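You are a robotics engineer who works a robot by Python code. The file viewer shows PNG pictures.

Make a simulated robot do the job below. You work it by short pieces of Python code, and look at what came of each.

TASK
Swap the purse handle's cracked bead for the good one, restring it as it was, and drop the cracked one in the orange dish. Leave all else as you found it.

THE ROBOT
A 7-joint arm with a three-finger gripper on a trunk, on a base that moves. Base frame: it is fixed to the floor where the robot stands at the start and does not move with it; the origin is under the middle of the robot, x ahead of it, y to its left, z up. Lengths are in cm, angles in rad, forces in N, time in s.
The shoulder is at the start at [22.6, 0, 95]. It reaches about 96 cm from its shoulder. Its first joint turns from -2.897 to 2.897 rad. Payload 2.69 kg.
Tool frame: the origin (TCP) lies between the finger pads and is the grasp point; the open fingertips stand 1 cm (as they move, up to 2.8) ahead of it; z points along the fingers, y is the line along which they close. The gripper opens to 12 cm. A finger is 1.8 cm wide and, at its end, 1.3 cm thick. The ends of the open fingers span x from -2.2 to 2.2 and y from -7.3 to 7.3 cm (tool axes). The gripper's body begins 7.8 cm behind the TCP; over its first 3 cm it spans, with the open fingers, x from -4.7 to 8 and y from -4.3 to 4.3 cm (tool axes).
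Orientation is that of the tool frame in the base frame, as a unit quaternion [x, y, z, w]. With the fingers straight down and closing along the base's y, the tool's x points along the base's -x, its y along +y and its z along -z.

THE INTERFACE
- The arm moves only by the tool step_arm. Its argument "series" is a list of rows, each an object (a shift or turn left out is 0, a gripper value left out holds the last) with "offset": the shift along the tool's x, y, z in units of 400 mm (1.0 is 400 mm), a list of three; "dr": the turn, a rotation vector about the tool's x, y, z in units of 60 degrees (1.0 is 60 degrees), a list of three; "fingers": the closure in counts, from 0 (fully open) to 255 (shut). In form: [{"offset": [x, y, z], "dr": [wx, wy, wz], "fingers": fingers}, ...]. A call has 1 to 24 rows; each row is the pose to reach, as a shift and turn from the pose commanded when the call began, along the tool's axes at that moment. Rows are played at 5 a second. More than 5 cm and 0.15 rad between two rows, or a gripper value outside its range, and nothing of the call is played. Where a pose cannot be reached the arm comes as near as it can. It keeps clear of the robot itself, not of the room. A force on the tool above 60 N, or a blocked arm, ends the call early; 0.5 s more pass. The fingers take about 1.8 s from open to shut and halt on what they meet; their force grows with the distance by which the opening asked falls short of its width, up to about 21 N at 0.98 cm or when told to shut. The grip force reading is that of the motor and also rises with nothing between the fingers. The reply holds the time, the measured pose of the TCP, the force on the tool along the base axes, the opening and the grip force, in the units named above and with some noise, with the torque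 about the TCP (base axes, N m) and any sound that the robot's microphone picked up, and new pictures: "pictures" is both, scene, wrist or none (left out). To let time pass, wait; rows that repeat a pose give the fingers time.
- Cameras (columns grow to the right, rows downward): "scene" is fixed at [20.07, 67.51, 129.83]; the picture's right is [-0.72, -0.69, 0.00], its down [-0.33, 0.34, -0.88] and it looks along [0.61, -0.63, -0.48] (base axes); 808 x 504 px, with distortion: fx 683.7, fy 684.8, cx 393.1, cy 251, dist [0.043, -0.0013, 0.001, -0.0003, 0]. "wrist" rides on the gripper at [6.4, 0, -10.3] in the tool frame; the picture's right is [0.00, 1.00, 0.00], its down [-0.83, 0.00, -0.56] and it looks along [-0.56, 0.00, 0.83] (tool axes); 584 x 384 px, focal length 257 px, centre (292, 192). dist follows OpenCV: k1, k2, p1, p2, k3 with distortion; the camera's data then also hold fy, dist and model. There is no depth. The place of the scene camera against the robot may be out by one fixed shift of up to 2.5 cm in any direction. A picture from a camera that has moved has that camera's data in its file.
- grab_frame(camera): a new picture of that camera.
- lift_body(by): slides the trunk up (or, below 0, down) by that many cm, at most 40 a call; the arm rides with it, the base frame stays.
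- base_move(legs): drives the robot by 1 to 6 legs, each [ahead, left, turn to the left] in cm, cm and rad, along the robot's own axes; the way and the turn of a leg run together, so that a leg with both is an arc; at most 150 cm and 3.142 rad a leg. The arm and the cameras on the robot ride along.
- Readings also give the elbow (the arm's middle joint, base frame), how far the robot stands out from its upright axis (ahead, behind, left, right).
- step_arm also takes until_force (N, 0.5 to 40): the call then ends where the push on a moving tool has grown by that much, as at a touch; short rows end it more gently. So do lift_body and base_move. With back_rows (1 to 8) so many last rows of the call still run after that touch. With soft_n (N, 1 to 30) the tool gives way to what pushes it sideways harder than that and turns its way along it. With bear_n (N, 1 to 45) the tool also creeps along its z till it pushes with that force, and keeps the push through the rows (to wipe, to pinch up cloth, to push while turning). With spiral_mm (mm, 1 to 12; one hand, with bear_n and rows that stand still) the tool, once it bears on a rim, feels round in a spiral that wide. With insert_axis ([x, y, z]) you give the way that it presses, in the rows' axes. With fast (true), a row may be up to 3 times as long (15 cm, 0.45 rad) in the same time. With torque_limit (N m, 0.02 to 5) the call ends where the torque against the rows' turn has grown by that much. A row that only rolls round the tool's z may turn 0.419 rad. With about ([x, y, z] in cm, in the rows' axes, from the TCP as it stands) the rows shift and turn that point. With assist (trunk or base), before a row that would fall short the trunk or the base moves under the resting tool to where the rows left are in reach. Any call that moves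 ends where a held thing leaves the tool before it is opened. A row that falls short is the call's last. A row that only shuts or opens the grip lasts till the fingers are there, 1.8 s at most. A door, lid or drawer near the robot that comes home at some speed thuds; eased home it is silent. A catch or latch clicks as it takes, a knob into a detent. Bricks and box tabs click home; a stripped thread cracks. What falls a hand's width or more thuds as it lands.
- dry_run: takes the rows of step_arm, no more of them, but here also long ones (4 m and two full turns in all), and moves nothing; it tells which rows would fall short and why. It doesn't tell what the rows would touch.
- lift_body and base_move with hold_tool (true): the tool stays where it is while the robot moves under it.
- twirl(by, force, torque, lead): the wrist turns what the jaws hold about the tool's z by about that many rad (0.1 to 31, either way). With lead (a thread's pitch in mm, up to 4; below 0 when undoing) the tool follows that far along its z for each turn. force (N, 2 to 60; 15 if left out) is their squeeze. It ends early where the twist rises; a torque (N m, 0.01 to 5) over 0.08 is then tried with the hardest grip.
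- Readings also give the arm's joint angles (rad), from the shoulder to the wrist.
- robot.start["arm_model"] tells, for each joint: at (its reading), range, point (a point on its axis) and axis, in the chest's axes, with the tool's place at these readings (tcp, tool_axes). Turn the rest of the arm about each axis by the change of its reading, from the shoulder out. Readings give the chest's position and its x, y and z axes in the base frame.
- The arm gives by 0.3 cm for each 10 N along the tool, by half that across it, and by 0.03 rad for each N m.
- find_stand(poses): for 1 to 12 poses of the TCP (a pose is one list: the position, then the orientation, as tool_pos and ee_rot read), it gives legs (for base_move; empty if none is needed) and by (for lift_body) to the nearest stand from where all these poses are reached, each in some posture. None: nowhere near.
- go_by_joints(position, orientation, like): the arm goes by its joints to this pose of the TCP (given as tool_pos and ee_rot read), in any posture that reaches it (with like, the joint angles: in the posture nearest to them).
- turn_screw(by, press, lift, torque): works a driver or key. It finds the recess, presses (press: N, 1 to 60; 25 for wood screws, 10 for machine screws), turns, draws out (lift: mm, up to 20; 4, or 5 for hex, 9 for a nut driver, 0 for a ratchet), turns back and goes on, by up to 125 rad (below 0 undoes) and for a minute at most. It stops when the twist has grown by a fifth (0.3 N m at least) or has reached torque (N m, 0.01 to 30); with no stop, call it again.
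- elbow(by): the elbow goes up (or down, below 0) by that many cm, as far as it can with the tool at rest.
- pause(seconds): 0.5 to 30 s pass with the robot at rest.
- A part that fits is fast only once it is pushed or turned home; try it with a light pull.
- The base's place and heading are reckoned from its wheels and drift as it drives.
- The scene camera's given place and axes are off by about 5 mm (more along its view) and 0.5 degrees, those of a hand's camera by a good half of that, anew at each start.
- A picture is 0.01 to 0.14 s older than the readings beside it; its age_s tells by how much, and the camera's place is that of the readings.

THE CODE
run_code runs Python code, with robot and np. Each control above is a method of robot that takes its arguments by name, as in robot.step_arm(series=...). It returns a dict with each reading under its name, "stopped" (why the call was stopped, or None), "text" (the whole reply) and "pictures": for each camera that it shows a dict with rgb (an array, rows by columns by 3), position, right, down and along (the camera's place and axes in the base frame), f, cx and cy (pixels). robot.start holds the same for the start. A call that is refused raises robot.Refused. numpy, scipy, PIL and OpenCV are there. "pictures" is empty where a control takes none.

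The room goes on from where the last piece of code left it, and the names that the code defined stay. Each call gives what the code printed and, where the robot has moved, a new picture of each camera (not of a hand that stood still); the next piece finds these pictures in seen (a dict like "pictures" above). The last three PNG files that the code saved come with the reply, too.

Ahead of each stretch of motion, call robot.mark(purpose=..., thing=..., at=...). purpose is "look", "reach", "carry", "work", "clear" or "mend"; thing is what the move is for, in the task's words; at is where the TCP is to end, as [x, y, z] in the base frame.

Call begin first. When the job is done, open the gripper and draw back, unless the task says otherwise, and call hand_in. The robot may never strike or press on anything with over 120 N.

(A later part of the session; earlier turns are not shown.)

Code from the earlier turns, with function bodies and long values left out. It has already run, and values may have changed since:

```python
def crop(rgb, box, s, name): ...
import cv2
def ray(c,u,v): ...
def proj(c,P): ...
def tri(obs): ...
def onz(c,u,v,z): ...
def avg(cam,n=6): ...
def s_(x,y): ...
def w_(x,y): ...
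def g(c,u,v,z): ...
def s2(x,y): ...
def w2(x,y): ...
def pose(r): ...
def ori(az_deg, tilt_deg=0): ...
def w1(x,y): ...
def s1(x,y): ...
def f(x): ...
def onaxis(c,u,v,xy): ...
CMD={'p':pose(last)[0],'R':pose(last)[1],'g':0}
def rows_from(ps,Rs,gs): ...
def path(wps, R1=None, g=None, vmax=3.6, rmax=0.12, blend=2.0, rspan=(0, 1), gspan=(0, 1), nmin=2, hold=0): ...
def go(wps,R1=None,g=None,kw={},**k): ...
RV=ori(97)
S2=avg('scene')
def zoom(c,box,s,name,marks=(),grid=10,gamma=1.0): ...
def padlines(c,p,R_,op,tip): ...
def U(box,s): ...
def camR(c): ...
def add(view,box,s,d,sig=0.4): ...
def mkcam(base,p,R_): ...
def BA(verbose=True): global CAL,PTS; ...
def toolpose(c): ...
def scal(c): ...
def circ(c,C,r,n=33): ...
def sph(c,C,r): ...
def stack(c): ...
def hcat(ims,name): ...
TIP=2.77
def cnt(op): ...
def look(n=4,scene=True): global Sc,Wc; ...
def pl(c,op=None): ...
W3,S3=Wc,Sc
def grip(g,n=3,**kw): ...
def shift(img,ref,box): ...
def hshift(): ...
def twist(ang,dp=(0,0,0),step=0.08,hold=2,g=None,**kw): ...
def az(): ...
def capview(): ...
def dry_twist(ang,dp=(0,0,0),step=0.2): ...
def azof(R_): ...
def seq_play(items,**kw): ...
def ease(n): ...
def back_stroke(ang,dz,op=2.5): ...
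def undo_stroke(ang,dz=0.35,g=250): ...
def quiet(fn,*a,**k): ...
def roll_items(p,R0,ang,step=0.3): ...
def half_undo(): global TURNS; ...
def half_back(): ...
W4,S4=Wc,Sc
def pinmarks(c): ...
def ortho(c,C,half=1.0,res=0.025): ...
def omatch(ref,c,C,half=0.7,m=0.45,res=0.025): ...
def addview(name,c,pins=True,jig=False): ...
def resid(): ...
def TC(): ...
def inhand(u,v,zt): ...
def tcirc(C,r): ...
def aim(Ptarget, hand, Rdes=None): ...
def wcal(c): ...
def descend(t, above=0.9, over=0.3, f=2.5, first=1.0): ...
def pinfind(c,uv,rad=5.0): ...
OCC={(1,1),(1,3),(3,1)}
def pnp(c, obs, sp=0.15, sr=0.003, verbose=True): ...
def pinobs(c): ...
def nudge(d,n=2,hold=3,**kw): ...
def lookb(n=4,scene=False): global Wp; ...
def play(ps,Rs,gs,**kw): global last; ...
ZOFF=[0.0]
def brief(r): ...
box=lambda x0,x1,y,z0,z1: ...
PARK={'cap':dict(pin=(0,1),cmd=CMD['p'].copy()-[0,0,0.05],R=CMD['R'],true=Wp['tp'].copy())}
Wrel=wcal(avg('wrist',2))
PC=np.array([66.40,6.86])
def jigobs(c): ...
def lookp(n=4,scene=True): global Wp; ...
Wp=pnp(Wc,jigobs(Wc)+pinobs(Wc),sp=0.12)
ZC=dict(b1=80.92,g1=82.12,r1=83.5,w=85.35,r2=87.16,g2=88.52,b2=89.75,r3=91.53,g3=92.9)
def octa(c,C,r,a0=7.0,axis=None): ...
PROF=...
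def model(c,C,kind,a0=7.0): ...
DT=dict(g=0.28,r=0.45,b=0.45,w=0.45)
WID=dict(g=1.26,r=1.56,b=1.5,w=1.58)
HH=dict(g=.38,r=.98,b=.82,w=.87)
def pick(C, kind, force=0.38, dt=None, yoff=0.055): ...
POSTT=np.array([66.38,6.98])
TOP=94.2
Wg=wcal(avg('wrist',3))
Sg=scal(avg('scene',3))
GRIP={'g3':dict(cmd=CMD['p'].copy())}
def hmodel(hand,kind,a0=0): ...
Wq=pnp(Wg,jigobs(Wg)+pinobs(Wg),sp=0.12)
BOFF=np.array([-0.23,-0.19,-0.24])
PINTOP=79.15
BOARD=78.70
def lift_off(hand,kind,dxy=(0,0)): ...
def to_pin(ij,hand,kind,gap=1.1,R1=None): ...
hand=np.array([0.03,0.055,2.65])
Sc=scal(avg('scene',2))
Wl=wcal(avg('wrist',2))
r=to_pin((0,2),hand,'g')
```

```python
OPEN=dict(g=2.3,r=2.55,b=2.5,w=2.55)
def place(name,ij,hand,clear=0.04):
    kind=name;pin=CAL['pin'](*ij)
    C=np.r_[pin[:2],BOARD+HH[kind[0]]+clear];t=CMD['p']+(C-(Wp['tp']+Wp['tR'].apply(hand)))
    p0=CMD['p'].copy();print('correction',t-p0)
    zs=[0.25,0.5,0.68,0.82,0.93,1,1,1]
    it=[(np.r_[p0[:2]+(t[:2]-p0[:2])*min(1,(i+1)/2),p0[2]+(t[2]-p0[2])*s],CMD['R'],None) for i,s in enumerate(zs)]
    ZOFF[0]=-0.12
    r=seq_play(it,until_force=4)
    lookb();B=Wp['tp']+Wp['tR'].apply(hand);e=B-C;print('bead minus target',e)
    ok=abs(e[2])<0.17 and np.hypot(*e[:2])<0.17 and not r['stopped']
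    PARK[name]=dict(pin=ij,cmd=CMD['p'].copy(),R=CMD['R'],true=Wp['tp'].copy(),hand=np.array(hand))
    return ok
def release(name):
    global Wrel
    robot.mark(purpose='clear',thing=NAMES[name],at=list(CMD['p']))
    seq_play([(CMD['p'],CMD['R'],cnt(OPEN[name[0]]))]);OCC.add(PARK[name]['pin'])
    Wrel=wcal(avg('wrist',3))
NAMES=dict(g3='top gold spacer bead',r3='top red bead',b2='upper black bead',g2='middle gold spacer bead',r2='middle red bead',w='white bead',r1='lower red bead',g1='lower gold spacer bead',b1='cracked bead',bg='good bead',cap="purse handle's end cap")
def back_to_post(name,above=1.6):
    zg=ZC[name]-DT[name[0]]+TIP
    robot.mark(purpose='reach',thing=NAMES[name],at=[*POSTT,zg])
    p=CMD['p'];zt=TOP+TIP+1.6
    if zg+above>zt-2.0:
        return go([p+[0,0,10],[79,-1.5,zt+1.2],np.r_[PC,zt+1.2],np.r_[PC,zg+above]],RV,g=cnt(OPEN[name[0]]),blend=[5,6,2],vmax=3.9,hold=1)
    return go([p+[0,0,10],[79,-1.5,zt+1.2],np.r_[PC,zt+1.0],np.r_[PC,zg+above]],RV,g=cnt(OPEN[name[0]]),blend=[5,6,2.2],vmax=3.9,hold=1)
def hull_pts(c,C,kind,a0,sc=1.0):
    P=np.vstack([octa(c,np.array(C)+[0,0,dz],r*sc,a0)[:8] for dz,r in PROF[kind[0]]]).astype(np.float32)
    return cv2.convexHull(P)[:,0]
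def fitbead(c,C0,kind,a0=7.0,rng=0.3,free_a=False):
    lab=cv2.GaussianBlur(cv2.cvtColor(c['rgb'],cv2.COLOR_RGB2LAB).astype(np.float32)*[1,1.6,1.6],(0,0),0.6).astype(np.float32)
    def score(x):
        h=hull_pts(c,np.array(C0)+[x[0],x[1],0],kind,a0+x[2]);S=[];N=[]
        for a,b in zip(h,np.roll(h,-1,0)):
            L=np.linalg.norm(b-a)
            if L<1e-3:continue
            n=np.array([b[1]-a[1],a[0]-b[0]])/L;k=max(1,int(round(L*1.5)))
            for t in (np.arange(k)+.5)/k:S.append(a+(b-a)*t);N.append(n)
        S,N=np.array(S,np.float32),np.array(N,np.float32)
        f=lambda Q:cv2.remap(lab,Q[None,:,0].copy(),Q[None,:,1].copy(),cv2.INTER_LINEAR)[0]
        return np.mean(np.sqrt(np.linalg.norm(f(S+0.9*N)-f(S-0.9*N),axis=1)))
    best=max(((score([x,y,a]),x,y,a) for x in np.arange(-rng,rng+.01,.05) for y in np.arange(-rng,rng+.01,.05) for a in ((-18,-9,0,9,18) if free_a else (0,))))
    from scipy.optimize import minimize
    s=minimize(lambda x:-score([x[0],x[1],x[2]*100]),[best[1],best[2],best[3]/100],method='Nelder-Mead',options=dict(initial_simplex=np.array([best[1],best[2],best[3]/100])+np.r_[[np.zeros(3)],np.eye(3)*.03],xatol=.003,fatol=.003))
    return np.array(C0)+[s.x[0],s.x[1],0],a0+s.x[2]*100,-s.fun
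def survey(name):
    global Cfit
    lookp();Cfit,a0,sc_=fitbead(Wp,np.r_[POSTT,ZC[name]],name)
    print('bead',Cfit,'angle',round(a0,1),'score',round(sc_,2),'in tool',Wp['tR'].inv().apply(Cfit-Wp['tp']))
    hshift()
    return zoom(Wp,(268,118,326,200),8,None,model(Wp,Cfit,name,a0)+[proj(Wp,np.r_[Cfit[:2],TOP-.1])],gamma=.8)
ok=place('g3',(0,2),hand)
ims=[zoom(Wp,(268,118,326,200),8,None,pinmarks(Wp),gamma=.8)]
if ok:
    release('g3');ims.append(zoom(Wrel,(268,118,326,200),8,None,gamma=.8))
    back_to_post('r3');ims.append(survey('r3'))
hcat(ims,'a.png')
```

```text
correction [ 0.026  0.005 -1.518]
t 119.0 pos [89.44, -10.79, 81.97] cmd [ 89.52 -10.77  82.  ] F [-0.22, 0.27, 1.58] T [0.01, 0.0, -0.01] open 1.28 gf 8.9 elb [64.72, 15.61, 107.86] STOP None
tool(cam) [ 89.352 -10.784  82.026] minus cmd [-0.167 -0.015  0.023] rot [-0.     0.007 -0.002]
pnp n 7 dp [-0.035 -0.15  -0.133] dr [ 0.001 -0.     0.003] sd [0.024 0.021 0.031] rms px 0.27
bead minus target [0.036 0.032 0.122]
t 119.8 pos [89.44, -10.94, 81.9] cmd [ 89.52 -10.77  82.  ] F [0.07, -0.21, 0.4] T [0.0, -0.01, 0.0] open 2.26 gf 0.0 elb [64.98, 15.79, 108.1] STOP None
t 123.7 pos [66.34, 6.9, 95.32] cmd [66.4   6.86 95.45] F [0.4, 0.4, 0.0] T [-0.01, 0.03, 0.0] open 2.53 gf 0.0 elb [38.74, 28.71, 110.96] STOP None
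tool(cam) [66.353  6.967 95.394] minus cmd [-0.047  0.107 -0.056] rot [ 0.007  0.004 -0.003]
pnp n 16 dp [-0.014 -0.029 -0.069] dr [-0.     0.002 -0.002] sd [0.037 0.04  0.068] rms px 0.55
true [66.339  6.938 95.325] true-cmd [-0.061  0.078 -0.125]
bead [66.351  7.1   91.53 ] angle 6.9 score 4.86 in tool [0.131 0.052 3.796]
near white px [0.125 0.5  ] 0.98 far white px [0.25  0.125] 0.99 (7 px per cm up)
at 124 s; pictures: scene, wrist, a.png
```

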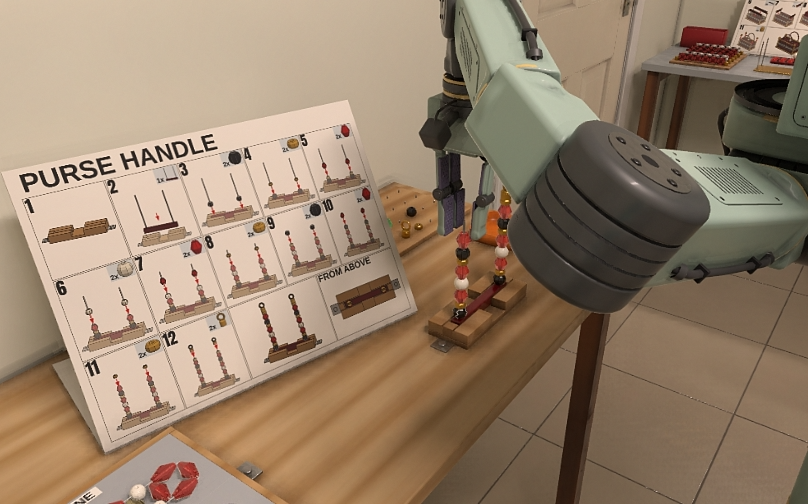

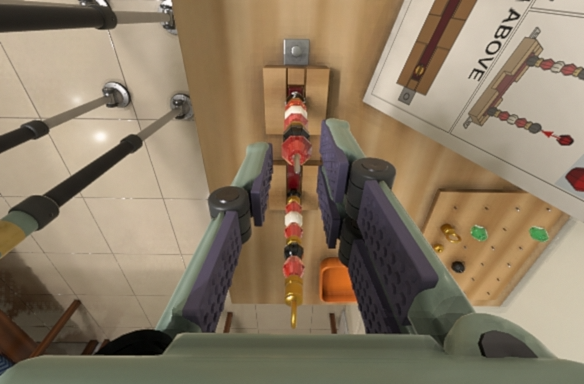

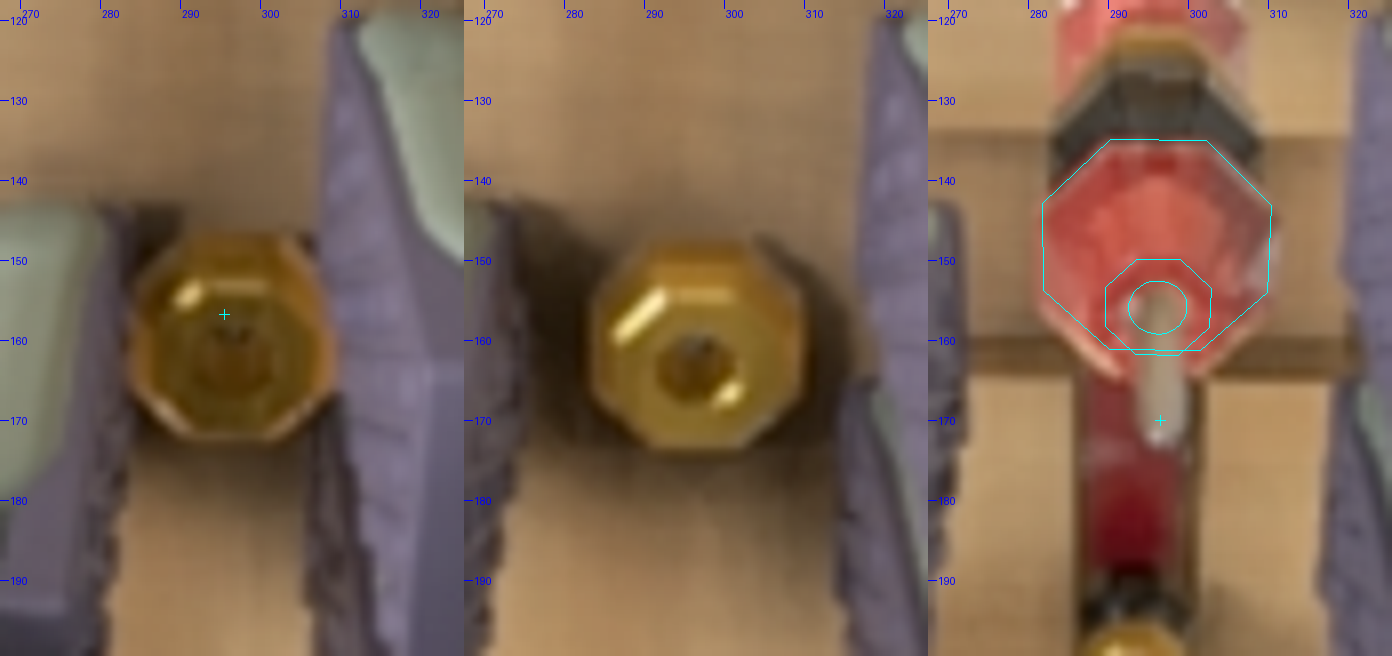

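```python
BOARD=78.80;DT['g']=0.33
PROF['r']=[(-.98,.36),(-.1,.85),(.1,.85),(.98,.36)]
Cfit,a0,sc_=fitbead(Wp,np.r_[POSTT,ZC['r3']],'r');print(Cfit,a0,sc_,Wp['tR'].inv().apply(Cfit-Wp['tp']))
def handcam(rgb):
    c=TC();k=dict(c);F=np.diag([1,-1,-1.])
    for n in ('position','right','down','along'):k[n]=F@c[n]
    k['rgb']=rgb;return k
def fithand(c,hand,kind,free_a=False,a0=0):
    F=np.array([1,-1,-1.]);C,a,s_=fitbead(handcam(c['rgb']),F*hand,kind,a0,rng=0.2,free_a=free_a)
    return F*C,a,s_
def take(name,C,ij):
    global hand,Wg,Wl
    r,hand=pick(C,name);Wg=wcal(avg('wrist',3));Wq=pnp(Wg,jigobs(Wg)+pinobs(Wg),sp=0.12)
    zt=Wq['tp'][2]-C[2];print('grip true',Wq['tp'],'true-cmd',Wq['tp']-CMD['p'],'zt',zt)
    GRIP[name]=dict(cmd=CMD['p'].copy(),true=Wq['tp'].copy())
    h,a,s_=fithand(Wg,np.array([0,.055,zt]),name);print('in hand',h,a,s_)
    ims=[zoom(Wg,(268,118,326,200),8,None,hmodel(h,name,a),gamma=.8)]
    if abs(r['opening']-WID[name[0]])>0.22: print('unexpected opening');return ims,False
    hand=np.array([0.0,0.055,0.5*(zt+hand[2])])
    robot.mark(purpose='carry',thing=NAMES[name],at=list(CAL['pin'](*ij)+[0,0,3.2]))
    r=lift_off(hand,name)
    Wl=wcal(avg('wrist',3));Wq=pnp(Wl,jigobs(Wl)+pinobs(Wl),sp=0.12,verbose=False)
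    ims.append(zoom(Wl,(268,100,326,182),8,None,hmodel(h,name,a),gamma=.8))
    s_=avg('scene',2);sh=shift(s_,S2,(449,300,470,326));print('bar shift',sh)
    if abs(r['opening']-WID[name[0]])>0.22 or (sh[1]>0.7 and sh[0][1]<-1.2): print('check');return ims,False
    to_pin(ij,hand,name);lookb();print('true-cmd',Wp['tp']-CMD['p'])
    h,a,s_=fithand(Wp,hand,name);print('in hand',h,a,s_)
    ims.append(zoom(Wp,(268,118,326,200),8,None,hmodel(h,name,a)+pinmarks(Wp),gamma=.8))
    hand=h
    return ims,True
ims,ok=take('r3',Cfit,(0,3));hcat(ims,'a.png')
```

```text
[66.341  6.974 91.53 ] 8.393148791152264 5.314465045928955 [0.007 0.027 3.795]
t 125.7 pos [66.25, 6.95, 93.9] cmd [66.36  6.87 93.98] F [0.05, 0.22, -0.23] T [-0.01, 0.01, 0.02] open 1.67 gf 11.2 elb [38.75, 29.13, 110.38] STOP None
pnp n 15 dp [ 0.07   0.045 -0.074] dr [ 0.     0.001 -0.003] sd [0.036 0.036 0.07 ] rms px 0.22
grip true [66.233  6.946 93.906] true-cmd [-0.129  0.072 -0.069] zt 2.3763490075814957
in hand [0.07  0.03  2.376] 1.8510480967078191 5.879598140716553
t 127.3 pos [66.39, 6.96, 98.9] cmd [66.36  6.87 98.83] F [0.3, 0.5, 0.9] T [-0.04, 0.06, 0.0] open 1.67 gf 10.9 elb [38.95, 28.15, 112.78] STOP None
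bar shift (array([0.125, 0.25 ]), 0.96)
t 130.7 pos [89.58, -14.22, 83.49] cmd [ 89.89 -14.23  83.82] F [-0.5, -0.9, 0.5] T [-0.01, 0.01, -0.01] open 1.67 gf 11.1 elb [66.51, 13.38, 109.52] STOP None
tool(cam) [ 89.621 -14.093  83.594] minus cmd [-0.271  0.136 -0.224] rot [ 0.005  0.006 -0.003]
pnp n 9 dp [-0.093 -0.21  -0.05 ] dr [ 0.    -0.002  0.003] sd [0.024 0.023 0.038] rms px 0.27
true-cmd [-0.364 -0.075 -0.274]
in hand [0.013 0.019 2.348] 0.6962531912056091 5.411739826202393
at 131 s; pictures: scene, wrist, a.png
```

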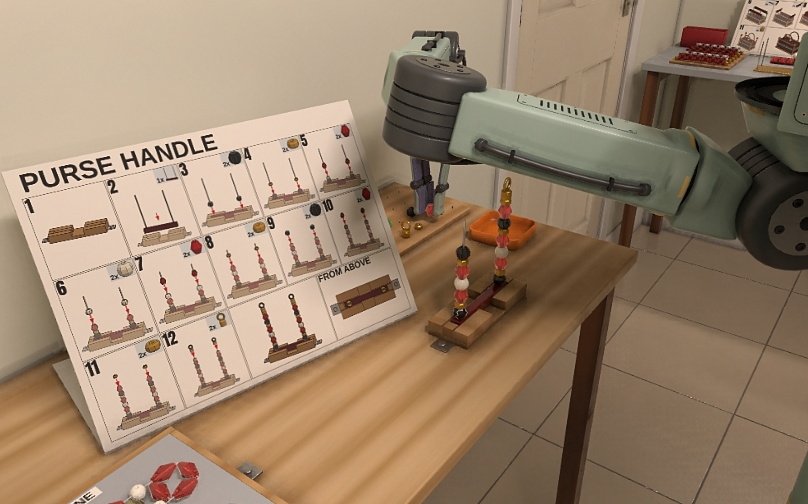

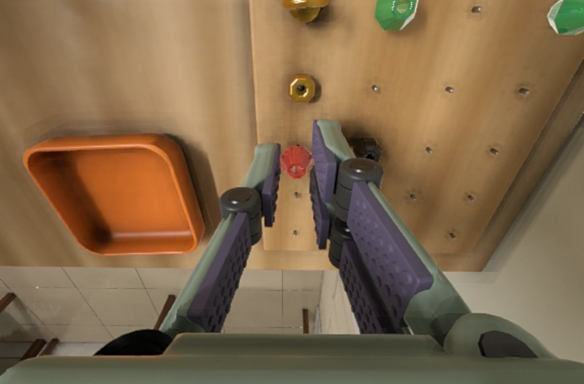

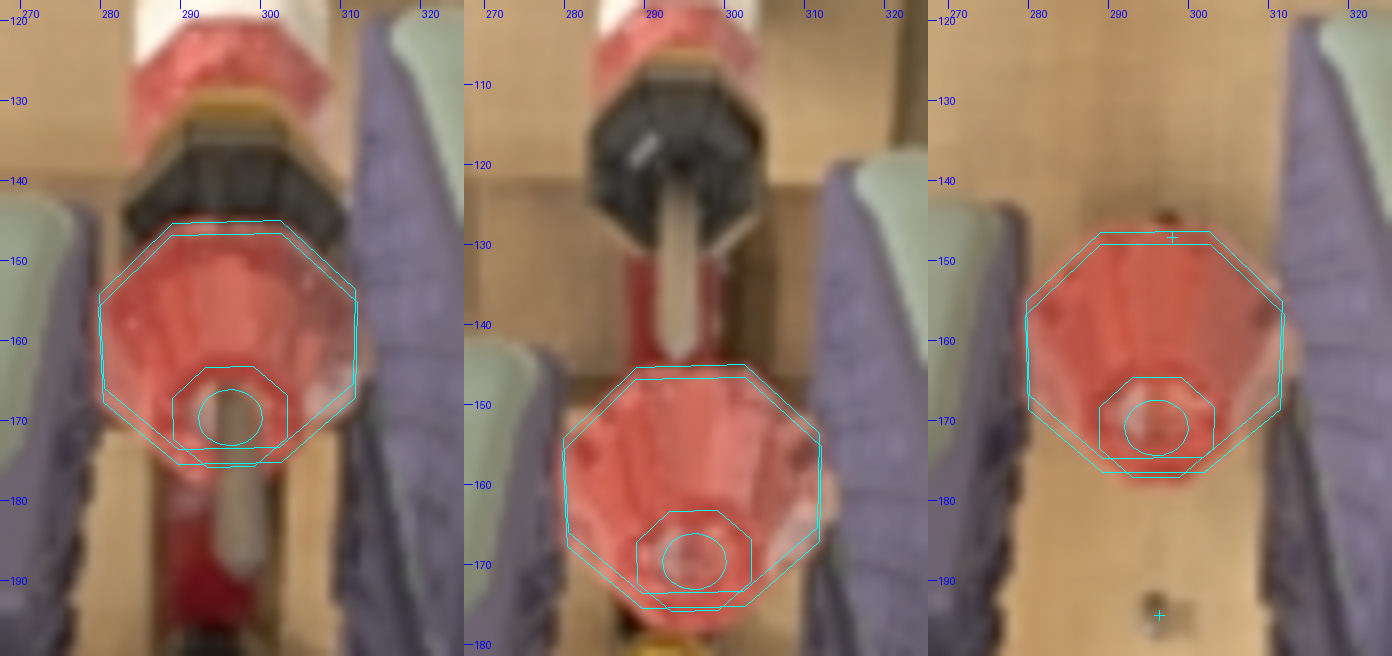

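```python
WID.update(r=1.67,g=1.28,b=1.58,w=1.66)
BOFF=np.array([-0.28,-0.14,-0.24])
def park_and_next(name,ij,nxt):
    ok=place(name,ij,hand)
    ims=[zoom(Wp,(268,118,326,200),8,None,pinmarks(Wp),gamma=.8)]
    if ok:
        release(name);ims.append(zoom(Wrel,(268,118,326,200),8,None,gamma=.8))
        if nxt: back_to_post(nxt);ims.append(survey(nxt))
    hcat(ims,'a.png');return ok
park_and_next('r3',(0,3),'b2')
```

```text
correction [ 0.182 -0.136 -1.376]
t 132.5 pos [89.85, -14.51, 82.39] cmd [ 90.07 -14.36  82.44] F [-0.35, 0.21, 0.23] T [0.01, 0.07, 0.05] open 1.67 gf 11.1 elb [66.9, 12.84, 108.73] STOP None
tool(cam) [ 89.776 -14.295  82.328] minus cmd [-0.298  0.07  -0.114] rot [ 0.006  0.008 -0.002]
pnp n 8 dp [-0.103 -0.159  0.007] dr [ 0.001 -0.003  0.   ] sd [0.02  0.019 0.034] rms px 0.23
bead minus target [-0.039 -0.011  0.167]
t 133.3 pos [89.9, -14.46, 82.31] cmd [ 90.07 -14.36  82.44] F [-0.06, 0.18, -0.26] T [0.01, 0.02, -0.01] open 2.54 gf 0.1 elb [66.9, 12.84, 108.73] STOP None
t 137.2 pos [66.51, 6.96, 93.69] cmd [66.4   6.86 93.67] F [0.5, 0.6, 0.3] T [0.0, 0.0, 0.01] open 2.39 gf 0.1 elb [38.85, 28.77, 110.7] STOP None
tool(cam) [66.286  7.152 93.699] minus cmd [-0.114  0.292  0.029] rot [ 0.004  0.004 -0.004]
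pnp n 15 dp [ 0.119 -0.086 -0.147] dr [ 0.001  0.001 -0.001] sd [0.036 0.036 0.072] rms px 0.13
true [66.405  7.066 93.552] true-cmd [ 0.005  0.206 -0.118]
bead [66.312  7.099 89.75 ] angle 9.5 score 5.66 in tool [ 0.02  -0.072  3.803]
near white px [0.25  0.625] 0.98 far white px [0.375 0.125] 0.98 (7 px per cm up)
at 137 s; pictures: scene, wrist, a.png
```

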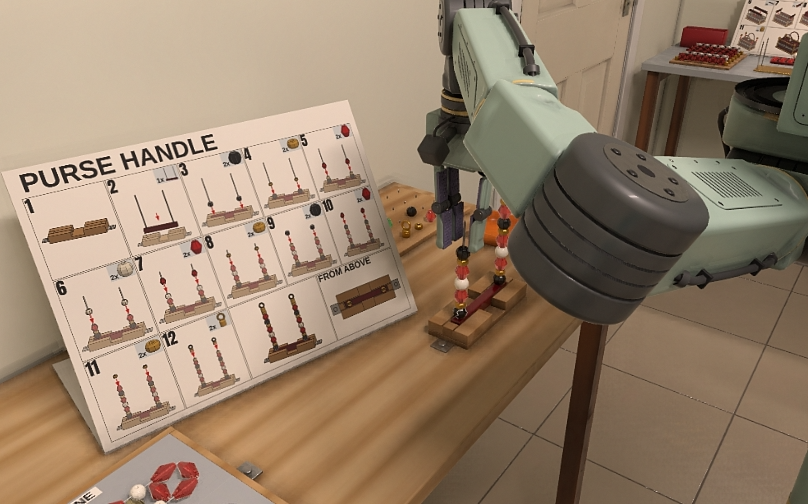

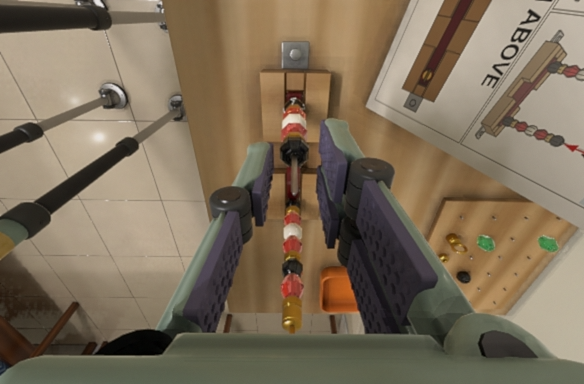

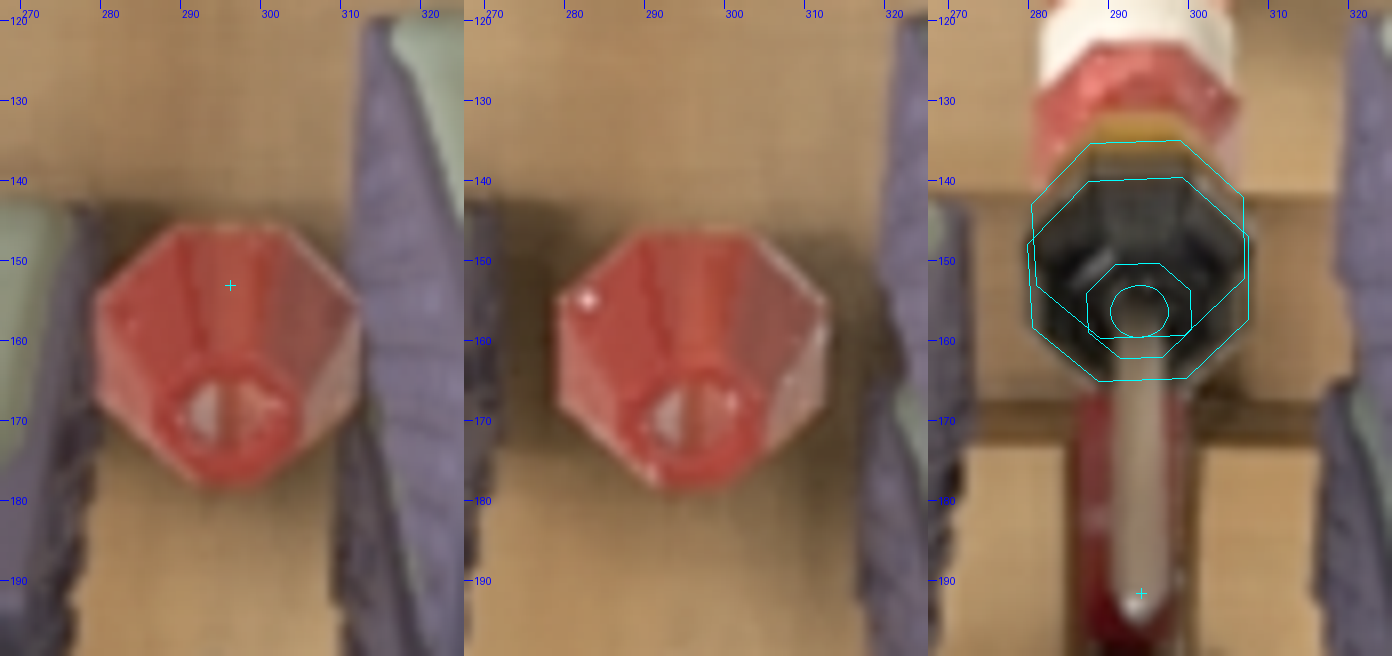

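```python
PROF['b']=[(-.82,.42),(-.3,.8),(.3,.8),(.82,.42)];PROF['w']=[(-.87,.42),(-.33,.85),(.33,.85),(.87,.42)];PROF['r']=[(-.98,.44),(-.1,.86),(.1,.86),(.98,.44)]
DT.update(b=0.52,w=0.55,r=0.5)
ims,ok=take('b2',Cfit+[0,-0.05,0],(0,4));hcat(ims,'a.png')
```

```text
t 139.0 pos [66.13, 6.82, 92.09] cmd [66.26  6.82 92.12] F [-0.18, 0.09, -0.13] T [-0.02, -0.01, -0.03] open 1.64 gf 10.2 elb [38.67, 28.94, 109.78] STOP None
pnp n 14 dp [ 0.058 -0.064 -0.157] dr [0.002 0.002 0.   ] sd [0.033 0.035 0.072] rms px 0.16
grip true [66.279  6.956 92.078] true-cmd [ 0.016  0.132 -0.04 ] zt 2.3275205902596525
in hand [0.119 0.052 2.328] 10.924218854619244 5.1326003074646
t 140.9 pos [66.44, 6.84, 98.57] cmd [66.26  6.82 98.61] F [-0.3, 0.3, -0.1] T [-0.02, 0.0, 0.02] open 1.64 gf 9.9 elb [38.63, 28.16, 112.62] STOP None
bar shift (array([0.125, 0.25 ]), 0.96)
t 144.3 pos [90.35, -17.74, 83.43] cmd [ 90.34 -17.76  83.6 ] F [0.1, -0.1, -0.4] T [-0.02, 0.01, 0.0] open 1.64 gf 9.7 elb [67.64, 10.58, 109.53] STOP None
tool(cam) [ 90.16  -17.621  83.466] minus cmd [-0.184  0.142 -0.132] rot [ 0.006  0.006 -0.005]
pnp n 7 dp [-0.042 -0.112 -0.15 ] dr [-0.001 -0.     0.001] sd [0.026 0.027 0.043] rms px 0.27
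true-cmd [-0.226  0.03  -0.282]
in hand [0.039 0.027 2.289] 1.3472918479250282 5.168334007263184
at 144 s; pictures: scene, wrist, a.png
```

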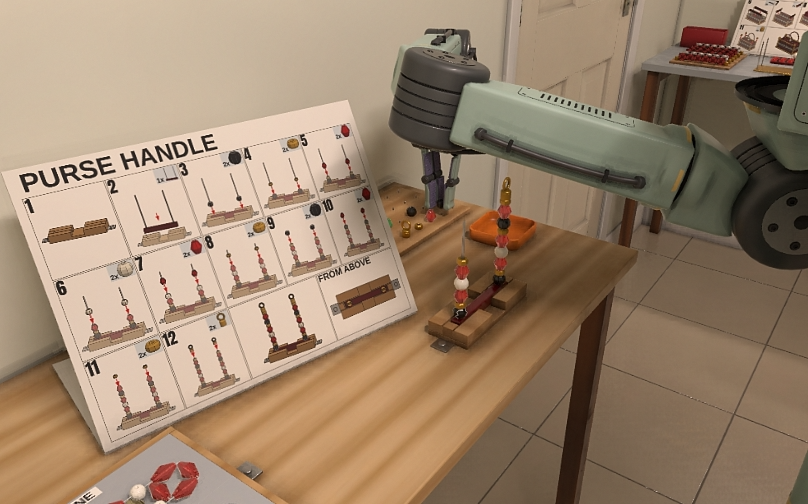

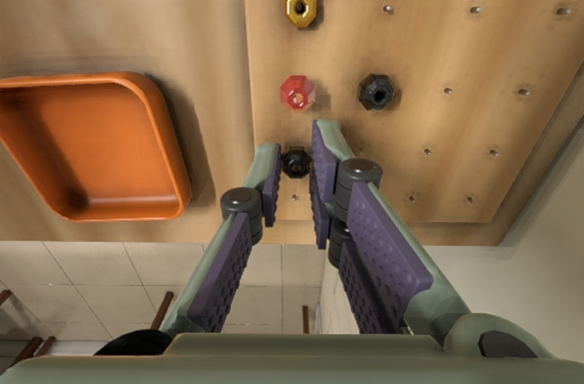

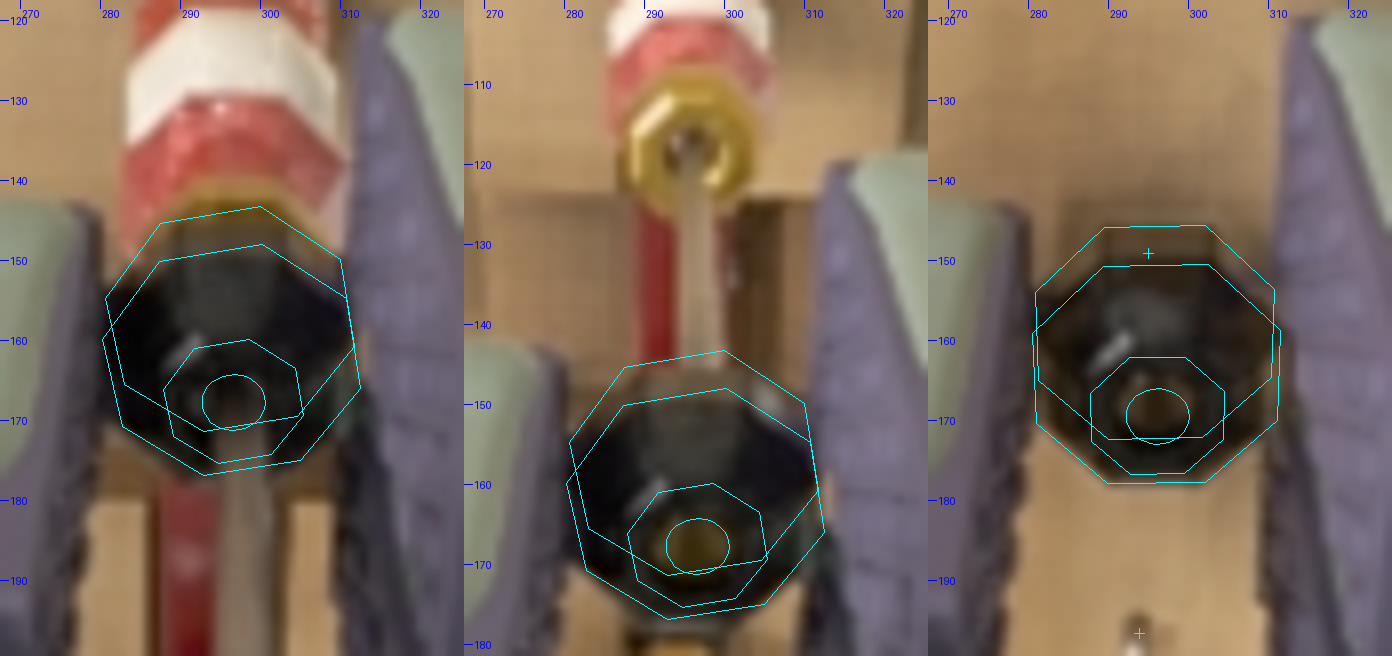

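```python
WID.update(b=1.64,w=1.72);OPEN.update(b=2.55,w=2.6)
BOARD=78.73
def place(name,ij,hand,clear=0.0):
    kind=name;pin=CAL['pin'](*ij)
    C=np.r_[pin[:2],78.8+HH[kind[0]]+clear];t=CMD['p']+(C-(Wp['tp']+Wp['tR'].apply(hand)))+[0,0,-0.07]
    p0=CMD['p'].copy();print('correction',t-p0)
    zs=[0.25,0.5,0.68,0.82,0.93,1,1,1]
    it=[(np.r_[p0[:2]+(t[:2]-p0[:2])*min(1,(i+1)/2),p0[2]+(t[2]-p0[2])*s],CMD['R'],None) for i,s in enumerate(zs)]
    ZOFF[0]=-0.12
    r=seq_play(it,until_force=5)
    lookb();B=Wp['tp']+Wp['tR'].apply(hand);e=B-C;print('bead minus target',e)
    ok=abs(e[2])<0.19 and np.hypot(*e[:2])<0.17 and not r['stopped']
    PARK[name]=dict(pin=ij,cmd=CMD['p'].copy(),R=CMD['R'],true=Wp['tp'].copy(),hand=np.array(hand))
    return ok
PC=np.array([66.35,6.86])
park_and_next('b2',(0,4),'g2')
```

```text
correction [-0.008 -0.217 -1.478]
t 146.1 pos [90.19, -18.03, 82.01] cmd [ 90.34 -17.98  82.12] F [0.89, 2.18, 2.77] T [0.03, -0.01, 0.01] open 1.64 gf 10.0 elb [68.27, 10.5, 108.54] STOP None
tool(cam) [ 90.121 -17.92   82.098] minus cmd [-0.215  0.06  -0.023] rot [ 0.006  0.004 -0.003]
pnp n 5 dp [-0.129 -0.03  -0.083] dr [ 0.    -0.001 -0.001] sd [0.027 0.026 0.04 ] rms px 0.21
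bead minus target [-0.111  0.004  0.107]
t 146.7 pos [90.22, -17.98, 81.94] cmd [ 90.34 -17.98  82.12] F [0.54, 0.5, 0.7] T [-0.02, 0.0, 0.04] open 2.52 gf 0.1 elb [68.45, 10.58, 108.91] STOP None
t 150.8 pos [66.17, 6.77, 92.6] cmd [66.35  6.86 92.56] F [0.0, -1.3, 0.4] T [0.0, 0.03, 0.02] open 2.32 gf 0.0 elb [38.91, 29.03, 110.07] STOP None
tool(cam) [66.278  6.821 92.518] minus cmd [-0.072 -0.039 -0.042] rot [-0.001  0.008 -0.002]
pnp n 15 dp [ 0.015  0.063 -0.029] dr [ 0.002  0.001 -0.002] sd [0.033 0.034 0.064] rms px 0.15
true [66.292  6.884 92.489] true-cmd [-0.058  0.024 -0.071]
bead [66.387  6.983 88.52 ] angle 5.1 score 4.63 in tool [0.076 0.139 3.968]
near white px [0.125 0.625] 0.98 far white px [0. 0.] 0.98 (7 px per cm up)
at 151 s; pictures: scene, wrist, a.png
```

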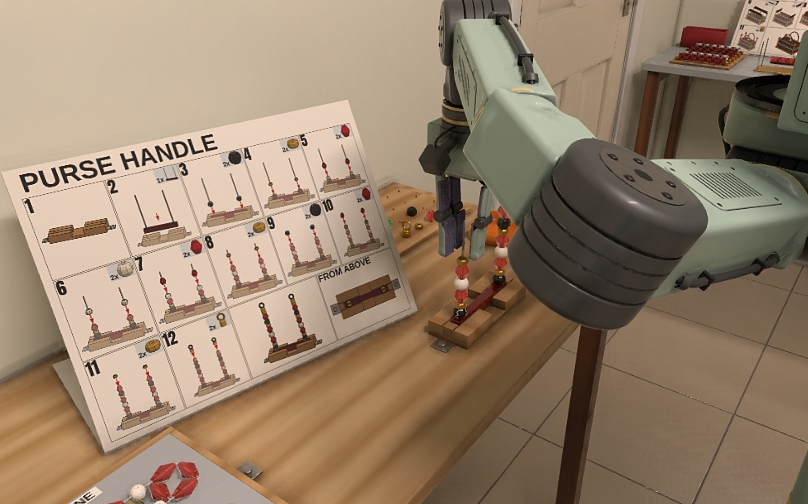

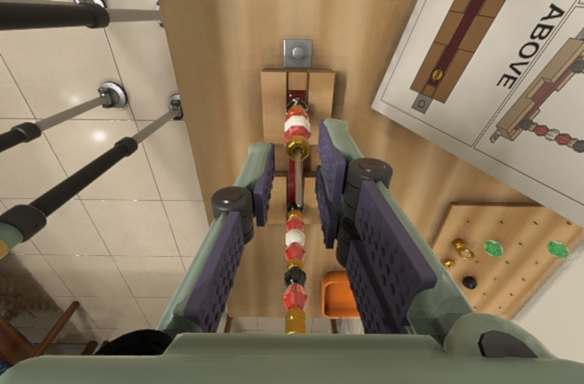

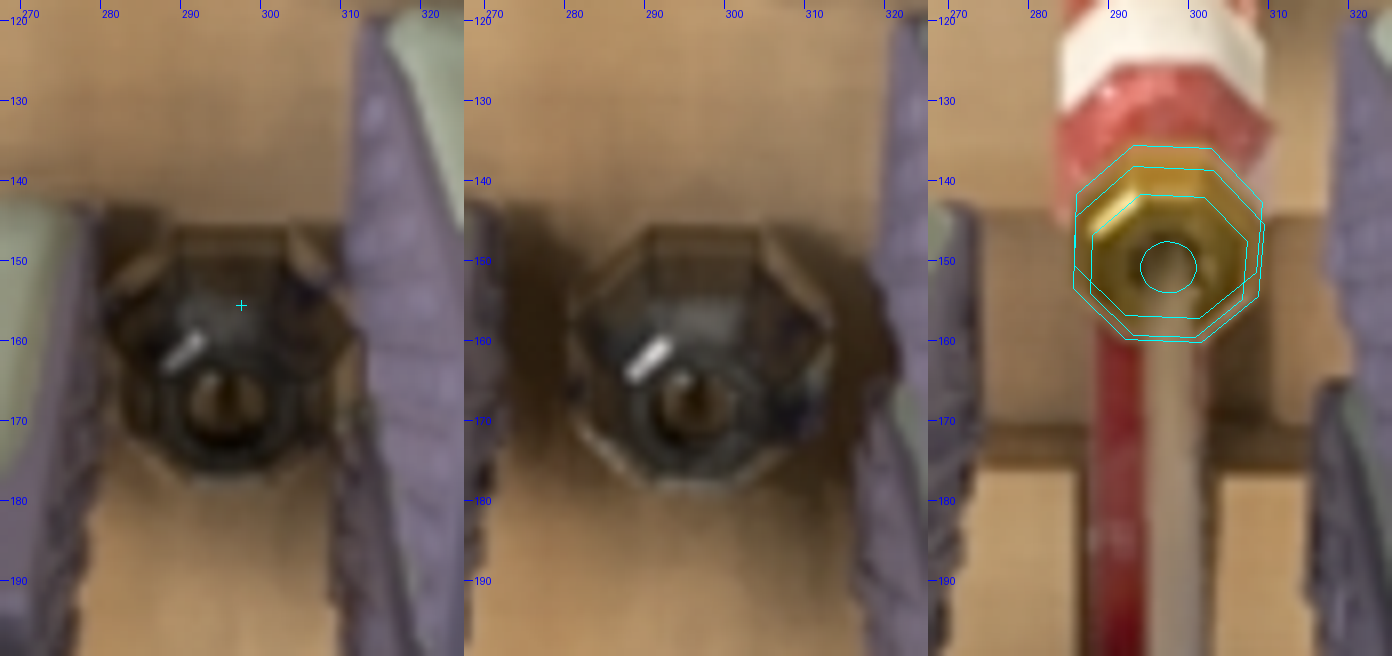

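```python
BOARD=78.87
def place(name,ij,hand,clear=0.0):
    kind=name;pin=CAL['pin'](*ij)
    C=np.r_[pin[:2],BOARD+HH[kind[0]]+clear];t=CMD['p']+(C-(Wp['tp']+Wp['tR'].apply(hand)))+[0.02,0,-0.07]
    p0=CMD['p'].copy();print('correction',t-p0)
    zs=[0.25,0.5,0.68,0.82,0.93,1,1,1]
    it=[(np.r_[p0[:2]+(t[:2]-p0[:2])*min(1,(i+1)/2),p0[2]+(t[2]-p0[2])*s],CMD['R'],None) for i,s in enumerate(zs)]
    ZOFF[0]=-0.12
    r=seq_play(it,until_force=5)
    lookb();B=Wp['tp']+Wp['tR'].apply(hand);e=B-C;print('bead minus target',e)
    ok=abs(e[2])<0.16 and np.hypot(*e[:2])<0.17 and not r['stopped']
    PARK[name]=dict(pin=ij,cmd=CMD['p'].copy(),R=CMD['R'],true=Wp['tp'].copy(),hand=np.array(hand))
    return ok
BOFF=np.array([-0.28,-0.03,-0.26]);DT['g']=0.36
ims,ok=take('g2',Cfit,(0,5));hcat(ims,'a.png')
```

```text
t 152.9 pos [66.41, 6.98, 90.9] cmd [66.41  6.95 91.  ] F [0.11, 0.18, -0.12] T [0.04, -0.04, -0.06] open 1.3 gf 8.9 elb [38.56, 29.35, 109.34] STOP None
pnp n 13 dp [ 0.028 -0.075 -0.102] dr [ 0.001  0.001 -0.002] sd [0.029 0.03  0.066] rms px 0.13
grip true [66.386  6.994 90.956] true-cmd [-0.025  0.046 -0.045] zt 2.436105839621021
in hand [-0.062  0.048  2.436] 5.15702217206825 4.593731880187988
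t 154.9 pos [66.32, 6.96, 98.41] cmd [66.41  6.95 98.3 ] F [0.7, 0.9, -0.1] T [0.04, 0.0, 0.02] open 1.3 gf 8.8 elb [38.64, 28.66, 112.6] STOP None
bar shift (array([0.125, 0.25 ]), 0.96)
t 158.6 pos [90.61, -21.45, 83.07] cmd [ 90.75 -21.36  83.31] F [-0.1, -0.3, -0.2] T [0.02, 0.0, 0.0] open 1.3 gf 9.2 elb [69.7, 8.1, 107.82] STOP None
tool(cam) [ 90.525 -21.26   83.069] minus cmd [-0.222  0.097 -0.244] rot [-0.001  0.006 -0.004]
pnp n 5 dp [-0.043 -0.107 -0.045] dr [-0.001 -0.001 -0.001] sd [0.029 0.025 0.056] rms px 0.2
true-cmd [-0.265 -0.01  -0.29 ]
in hand [0.026 0.062 2.423] 0.7154331872266769 5.710371494293213
at 159 s; pictures: scene, wrist, a.png
```

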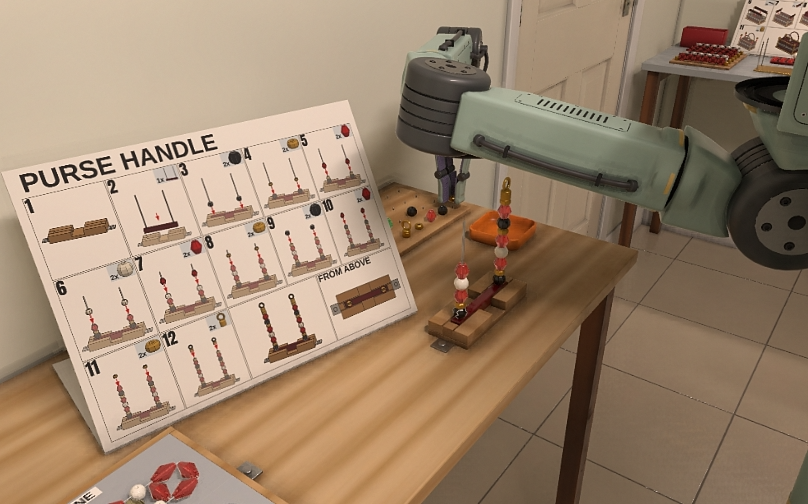

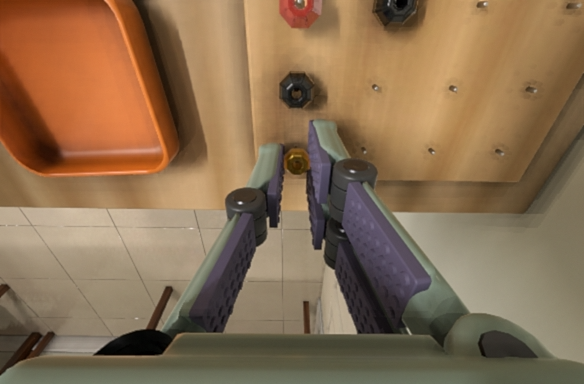

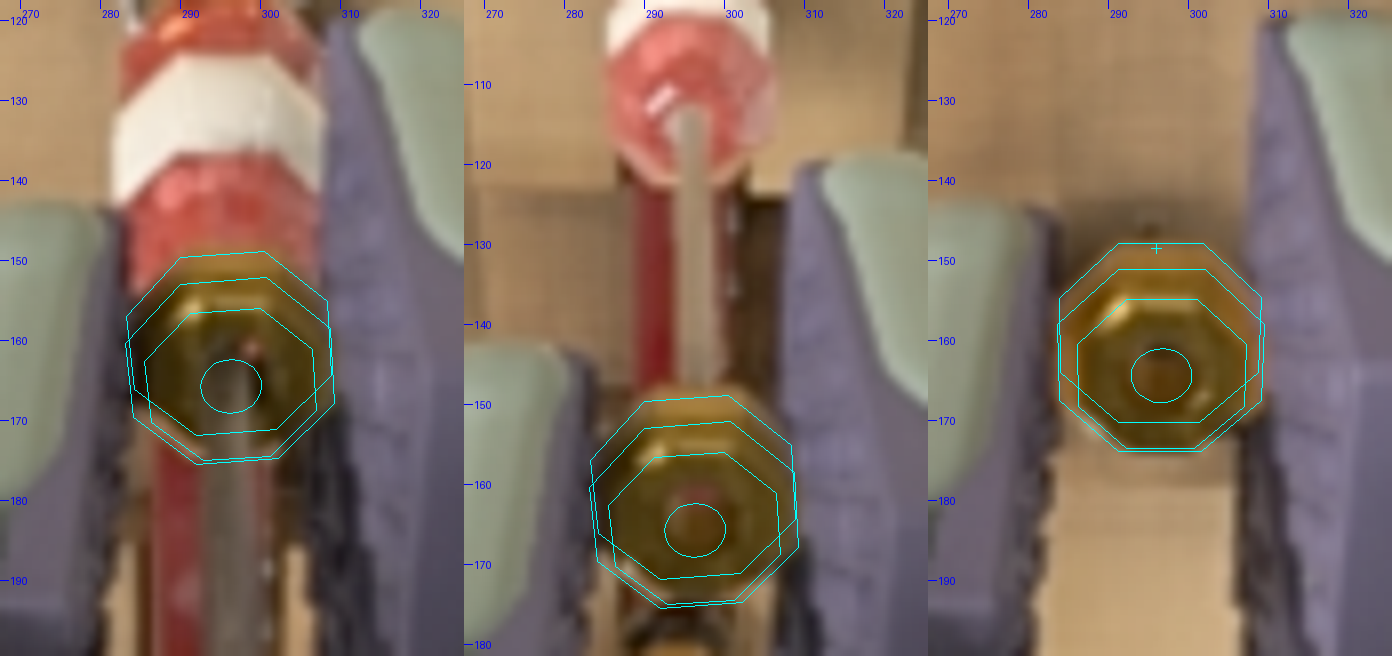

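```python
PC=np.array([66.38,6.90])
park_and_next('g2',(0,5),'r2')
```

```text
correction [ 0.015 -0.043 -1.42 ]
t 160.4 pos [90.66, -21.52, 81.76] cmd [ 90.76 -21.4   81.89] F [0.25, 0.47, 1.68] T [0.01, -0.04, 0.02] open 1.3 gf 8.6 elb [69.54, 8.03, 106.99] STOP None
tool(cam) [ 90.523 -21.382  81.761] minus cmd [-0.24   0.018 -0.132] rot [-0.001  0.006 -0.004]
pnp n 3 dp [-0.067 -0.05  -0.07 ] dr [-0.     0.    -0.001] sd [0.035 0.024 0.064] rms px 0.08
bead minus target [-0.023 -0.021  0.018]
t 161.2 pos [90.58, -21.45, 81.79] cmd [ 90.76 -21.4   81.89] F [-1.44, -0.19, 3.04] T [0.01, -0.02, 0.01] open 2.16 gf 0.1 elb [69.83, 7.99, 107.08] STOP None
t 165.6 pos [66.55, 6.97, 91.03] cmd [66.38  6.9  91.03] F [-0.3, 0.1, 0.0] T [-0.02, 0.02, 0.0] open 2.5 gf 0.0 elb [38.69, 29.23, 109.31] STOP None
tool(cam) [66.35   7.07  91.075] minus cmd [-0.03   0.17   0.045] rot [-0.002  0.008 -0.001]
pnp n 13 dp [ 0.081 -0.082 -0.068] dr [ 0.002  0.001 -0.002] sd [0.03  0.031 0.064] rms px 0.16
true [66.431  6.987 91.007] true-cmd [ 0.051  0.087 -0.023]
bead [66.373  6.952 87.16 ] angle 7.7 score 6.55 in tool [-0.033 -0.026  3.847]
near white px [0.125 0.5  ] 0.96 far white px [0. 0.] 0.99 (7 px per cm up)
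at 166 s; pictures: scene, wrist, a.png
```

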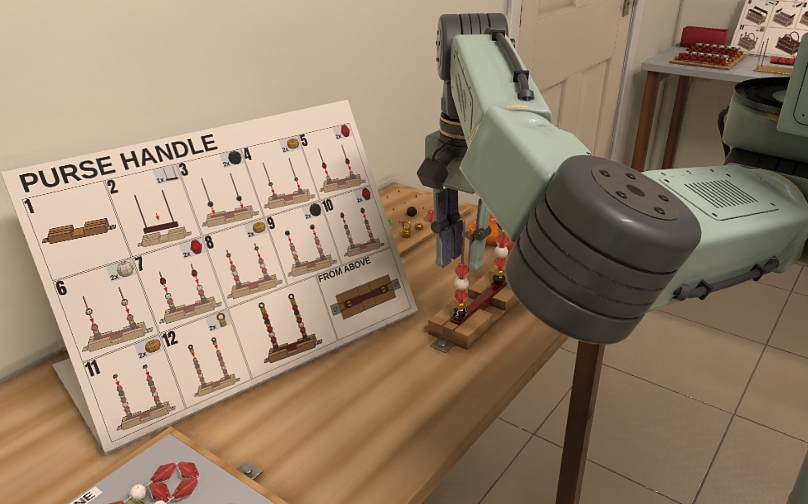

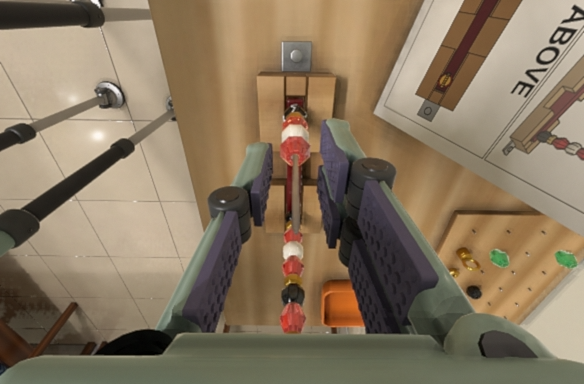

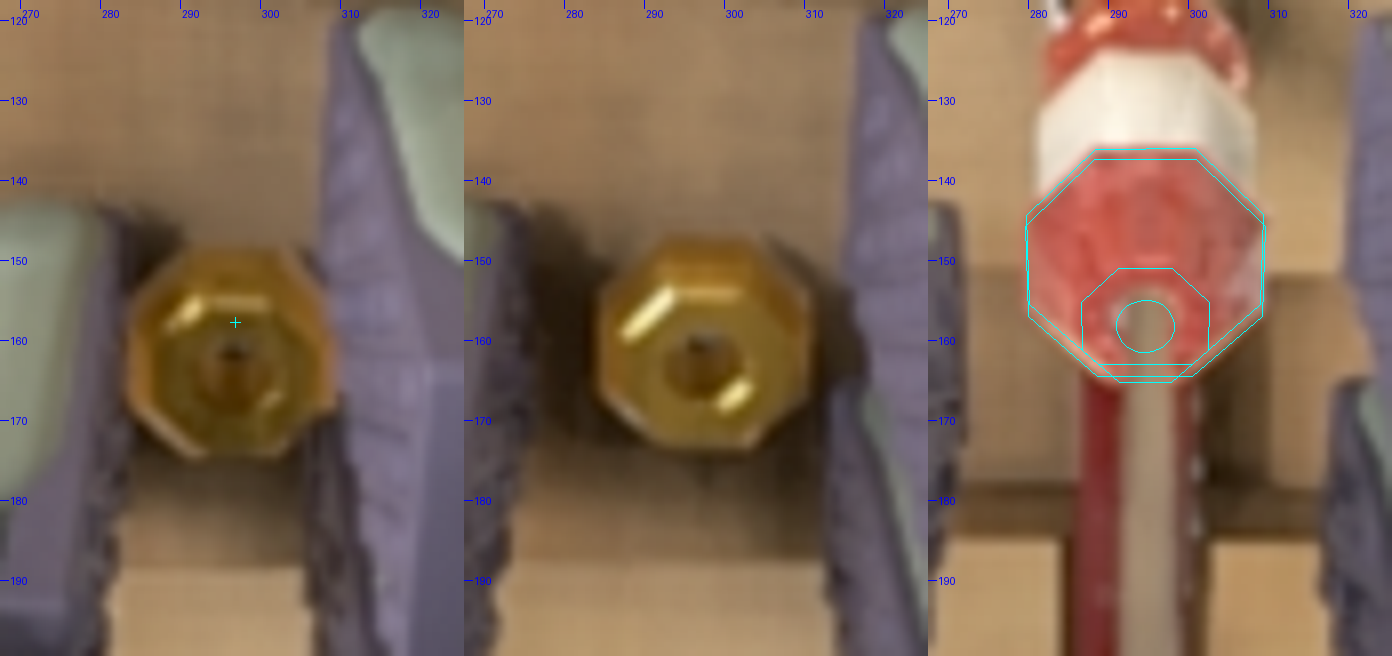

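```python
BOFF=np.array([-0.28,-0.12,-0.26]);DT.update(r=0.48)
ims,ok=take('r2',Cfit+[0,0.02,0],(1,2));hcat(ims,'a.png')
```

```text
t 167.9 pos [66.17, 7.01, 89.6] cmd [66.29  6.88 89.47] F [-0.03, -0.07, -0.07] T [0.0, -0.02, 0.01] open 1.69 gf 8.7 elb [38.48, 29.47, 108.14] STOP None
pnp n 12 dp [-0.059 -0.143 -0.19 ] dr [ 0.001  0.003 -0.   ] sd [0.027 0.03  0.07 ] rms px 0.17
grip true [66.259  7.01  89.409] true-cmd [-0.03   0.132 -0.064] zt 2.2492638873373494
in hand [-0.017  0.024  2.249] 2.5075447139240294 6.251133918762207
t 170.4 pos [66.2, 6.81, 98.69] cmd [66.29  6.88 98.75] F [-0.2, 0.6, 0.2] T [0.02, 0.03, -0.01] open 1.69 gf 8.6 elb [39.19, 28.49, 112.65] STOP None
bar shift (array([0.25 , 0.125]), 0.96)
t 173.7 pos [93.43, -10.31, 83.57] cmd [ 93.52 -10.35  83.76] F [-0.5, 0.1, 0.3] T [0.01, -0.02, 0.01] open 1.69 gf 8.7 elb [66.44, 13.75, 108.67] STOP None
tool(cam) [ 93.379 -10.223  83.579] minus cmd [-0.145  0.131 -0.181] rot [ 0.004  0.004 -0.011]
pnp n 6 dp [-0.101 -0.038 -0.033] dr [ 0.002 -0.002  0.   ] sd [0.028 0.023 0.045] rms px 0.31
true-cmd [-0.246  0.093 -0.213]
in hand [0.006 0.019 2.27 ] 3.3715400964187174 5.355030059814453
at 174 s; pictures: scene, wrist, a.png
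```

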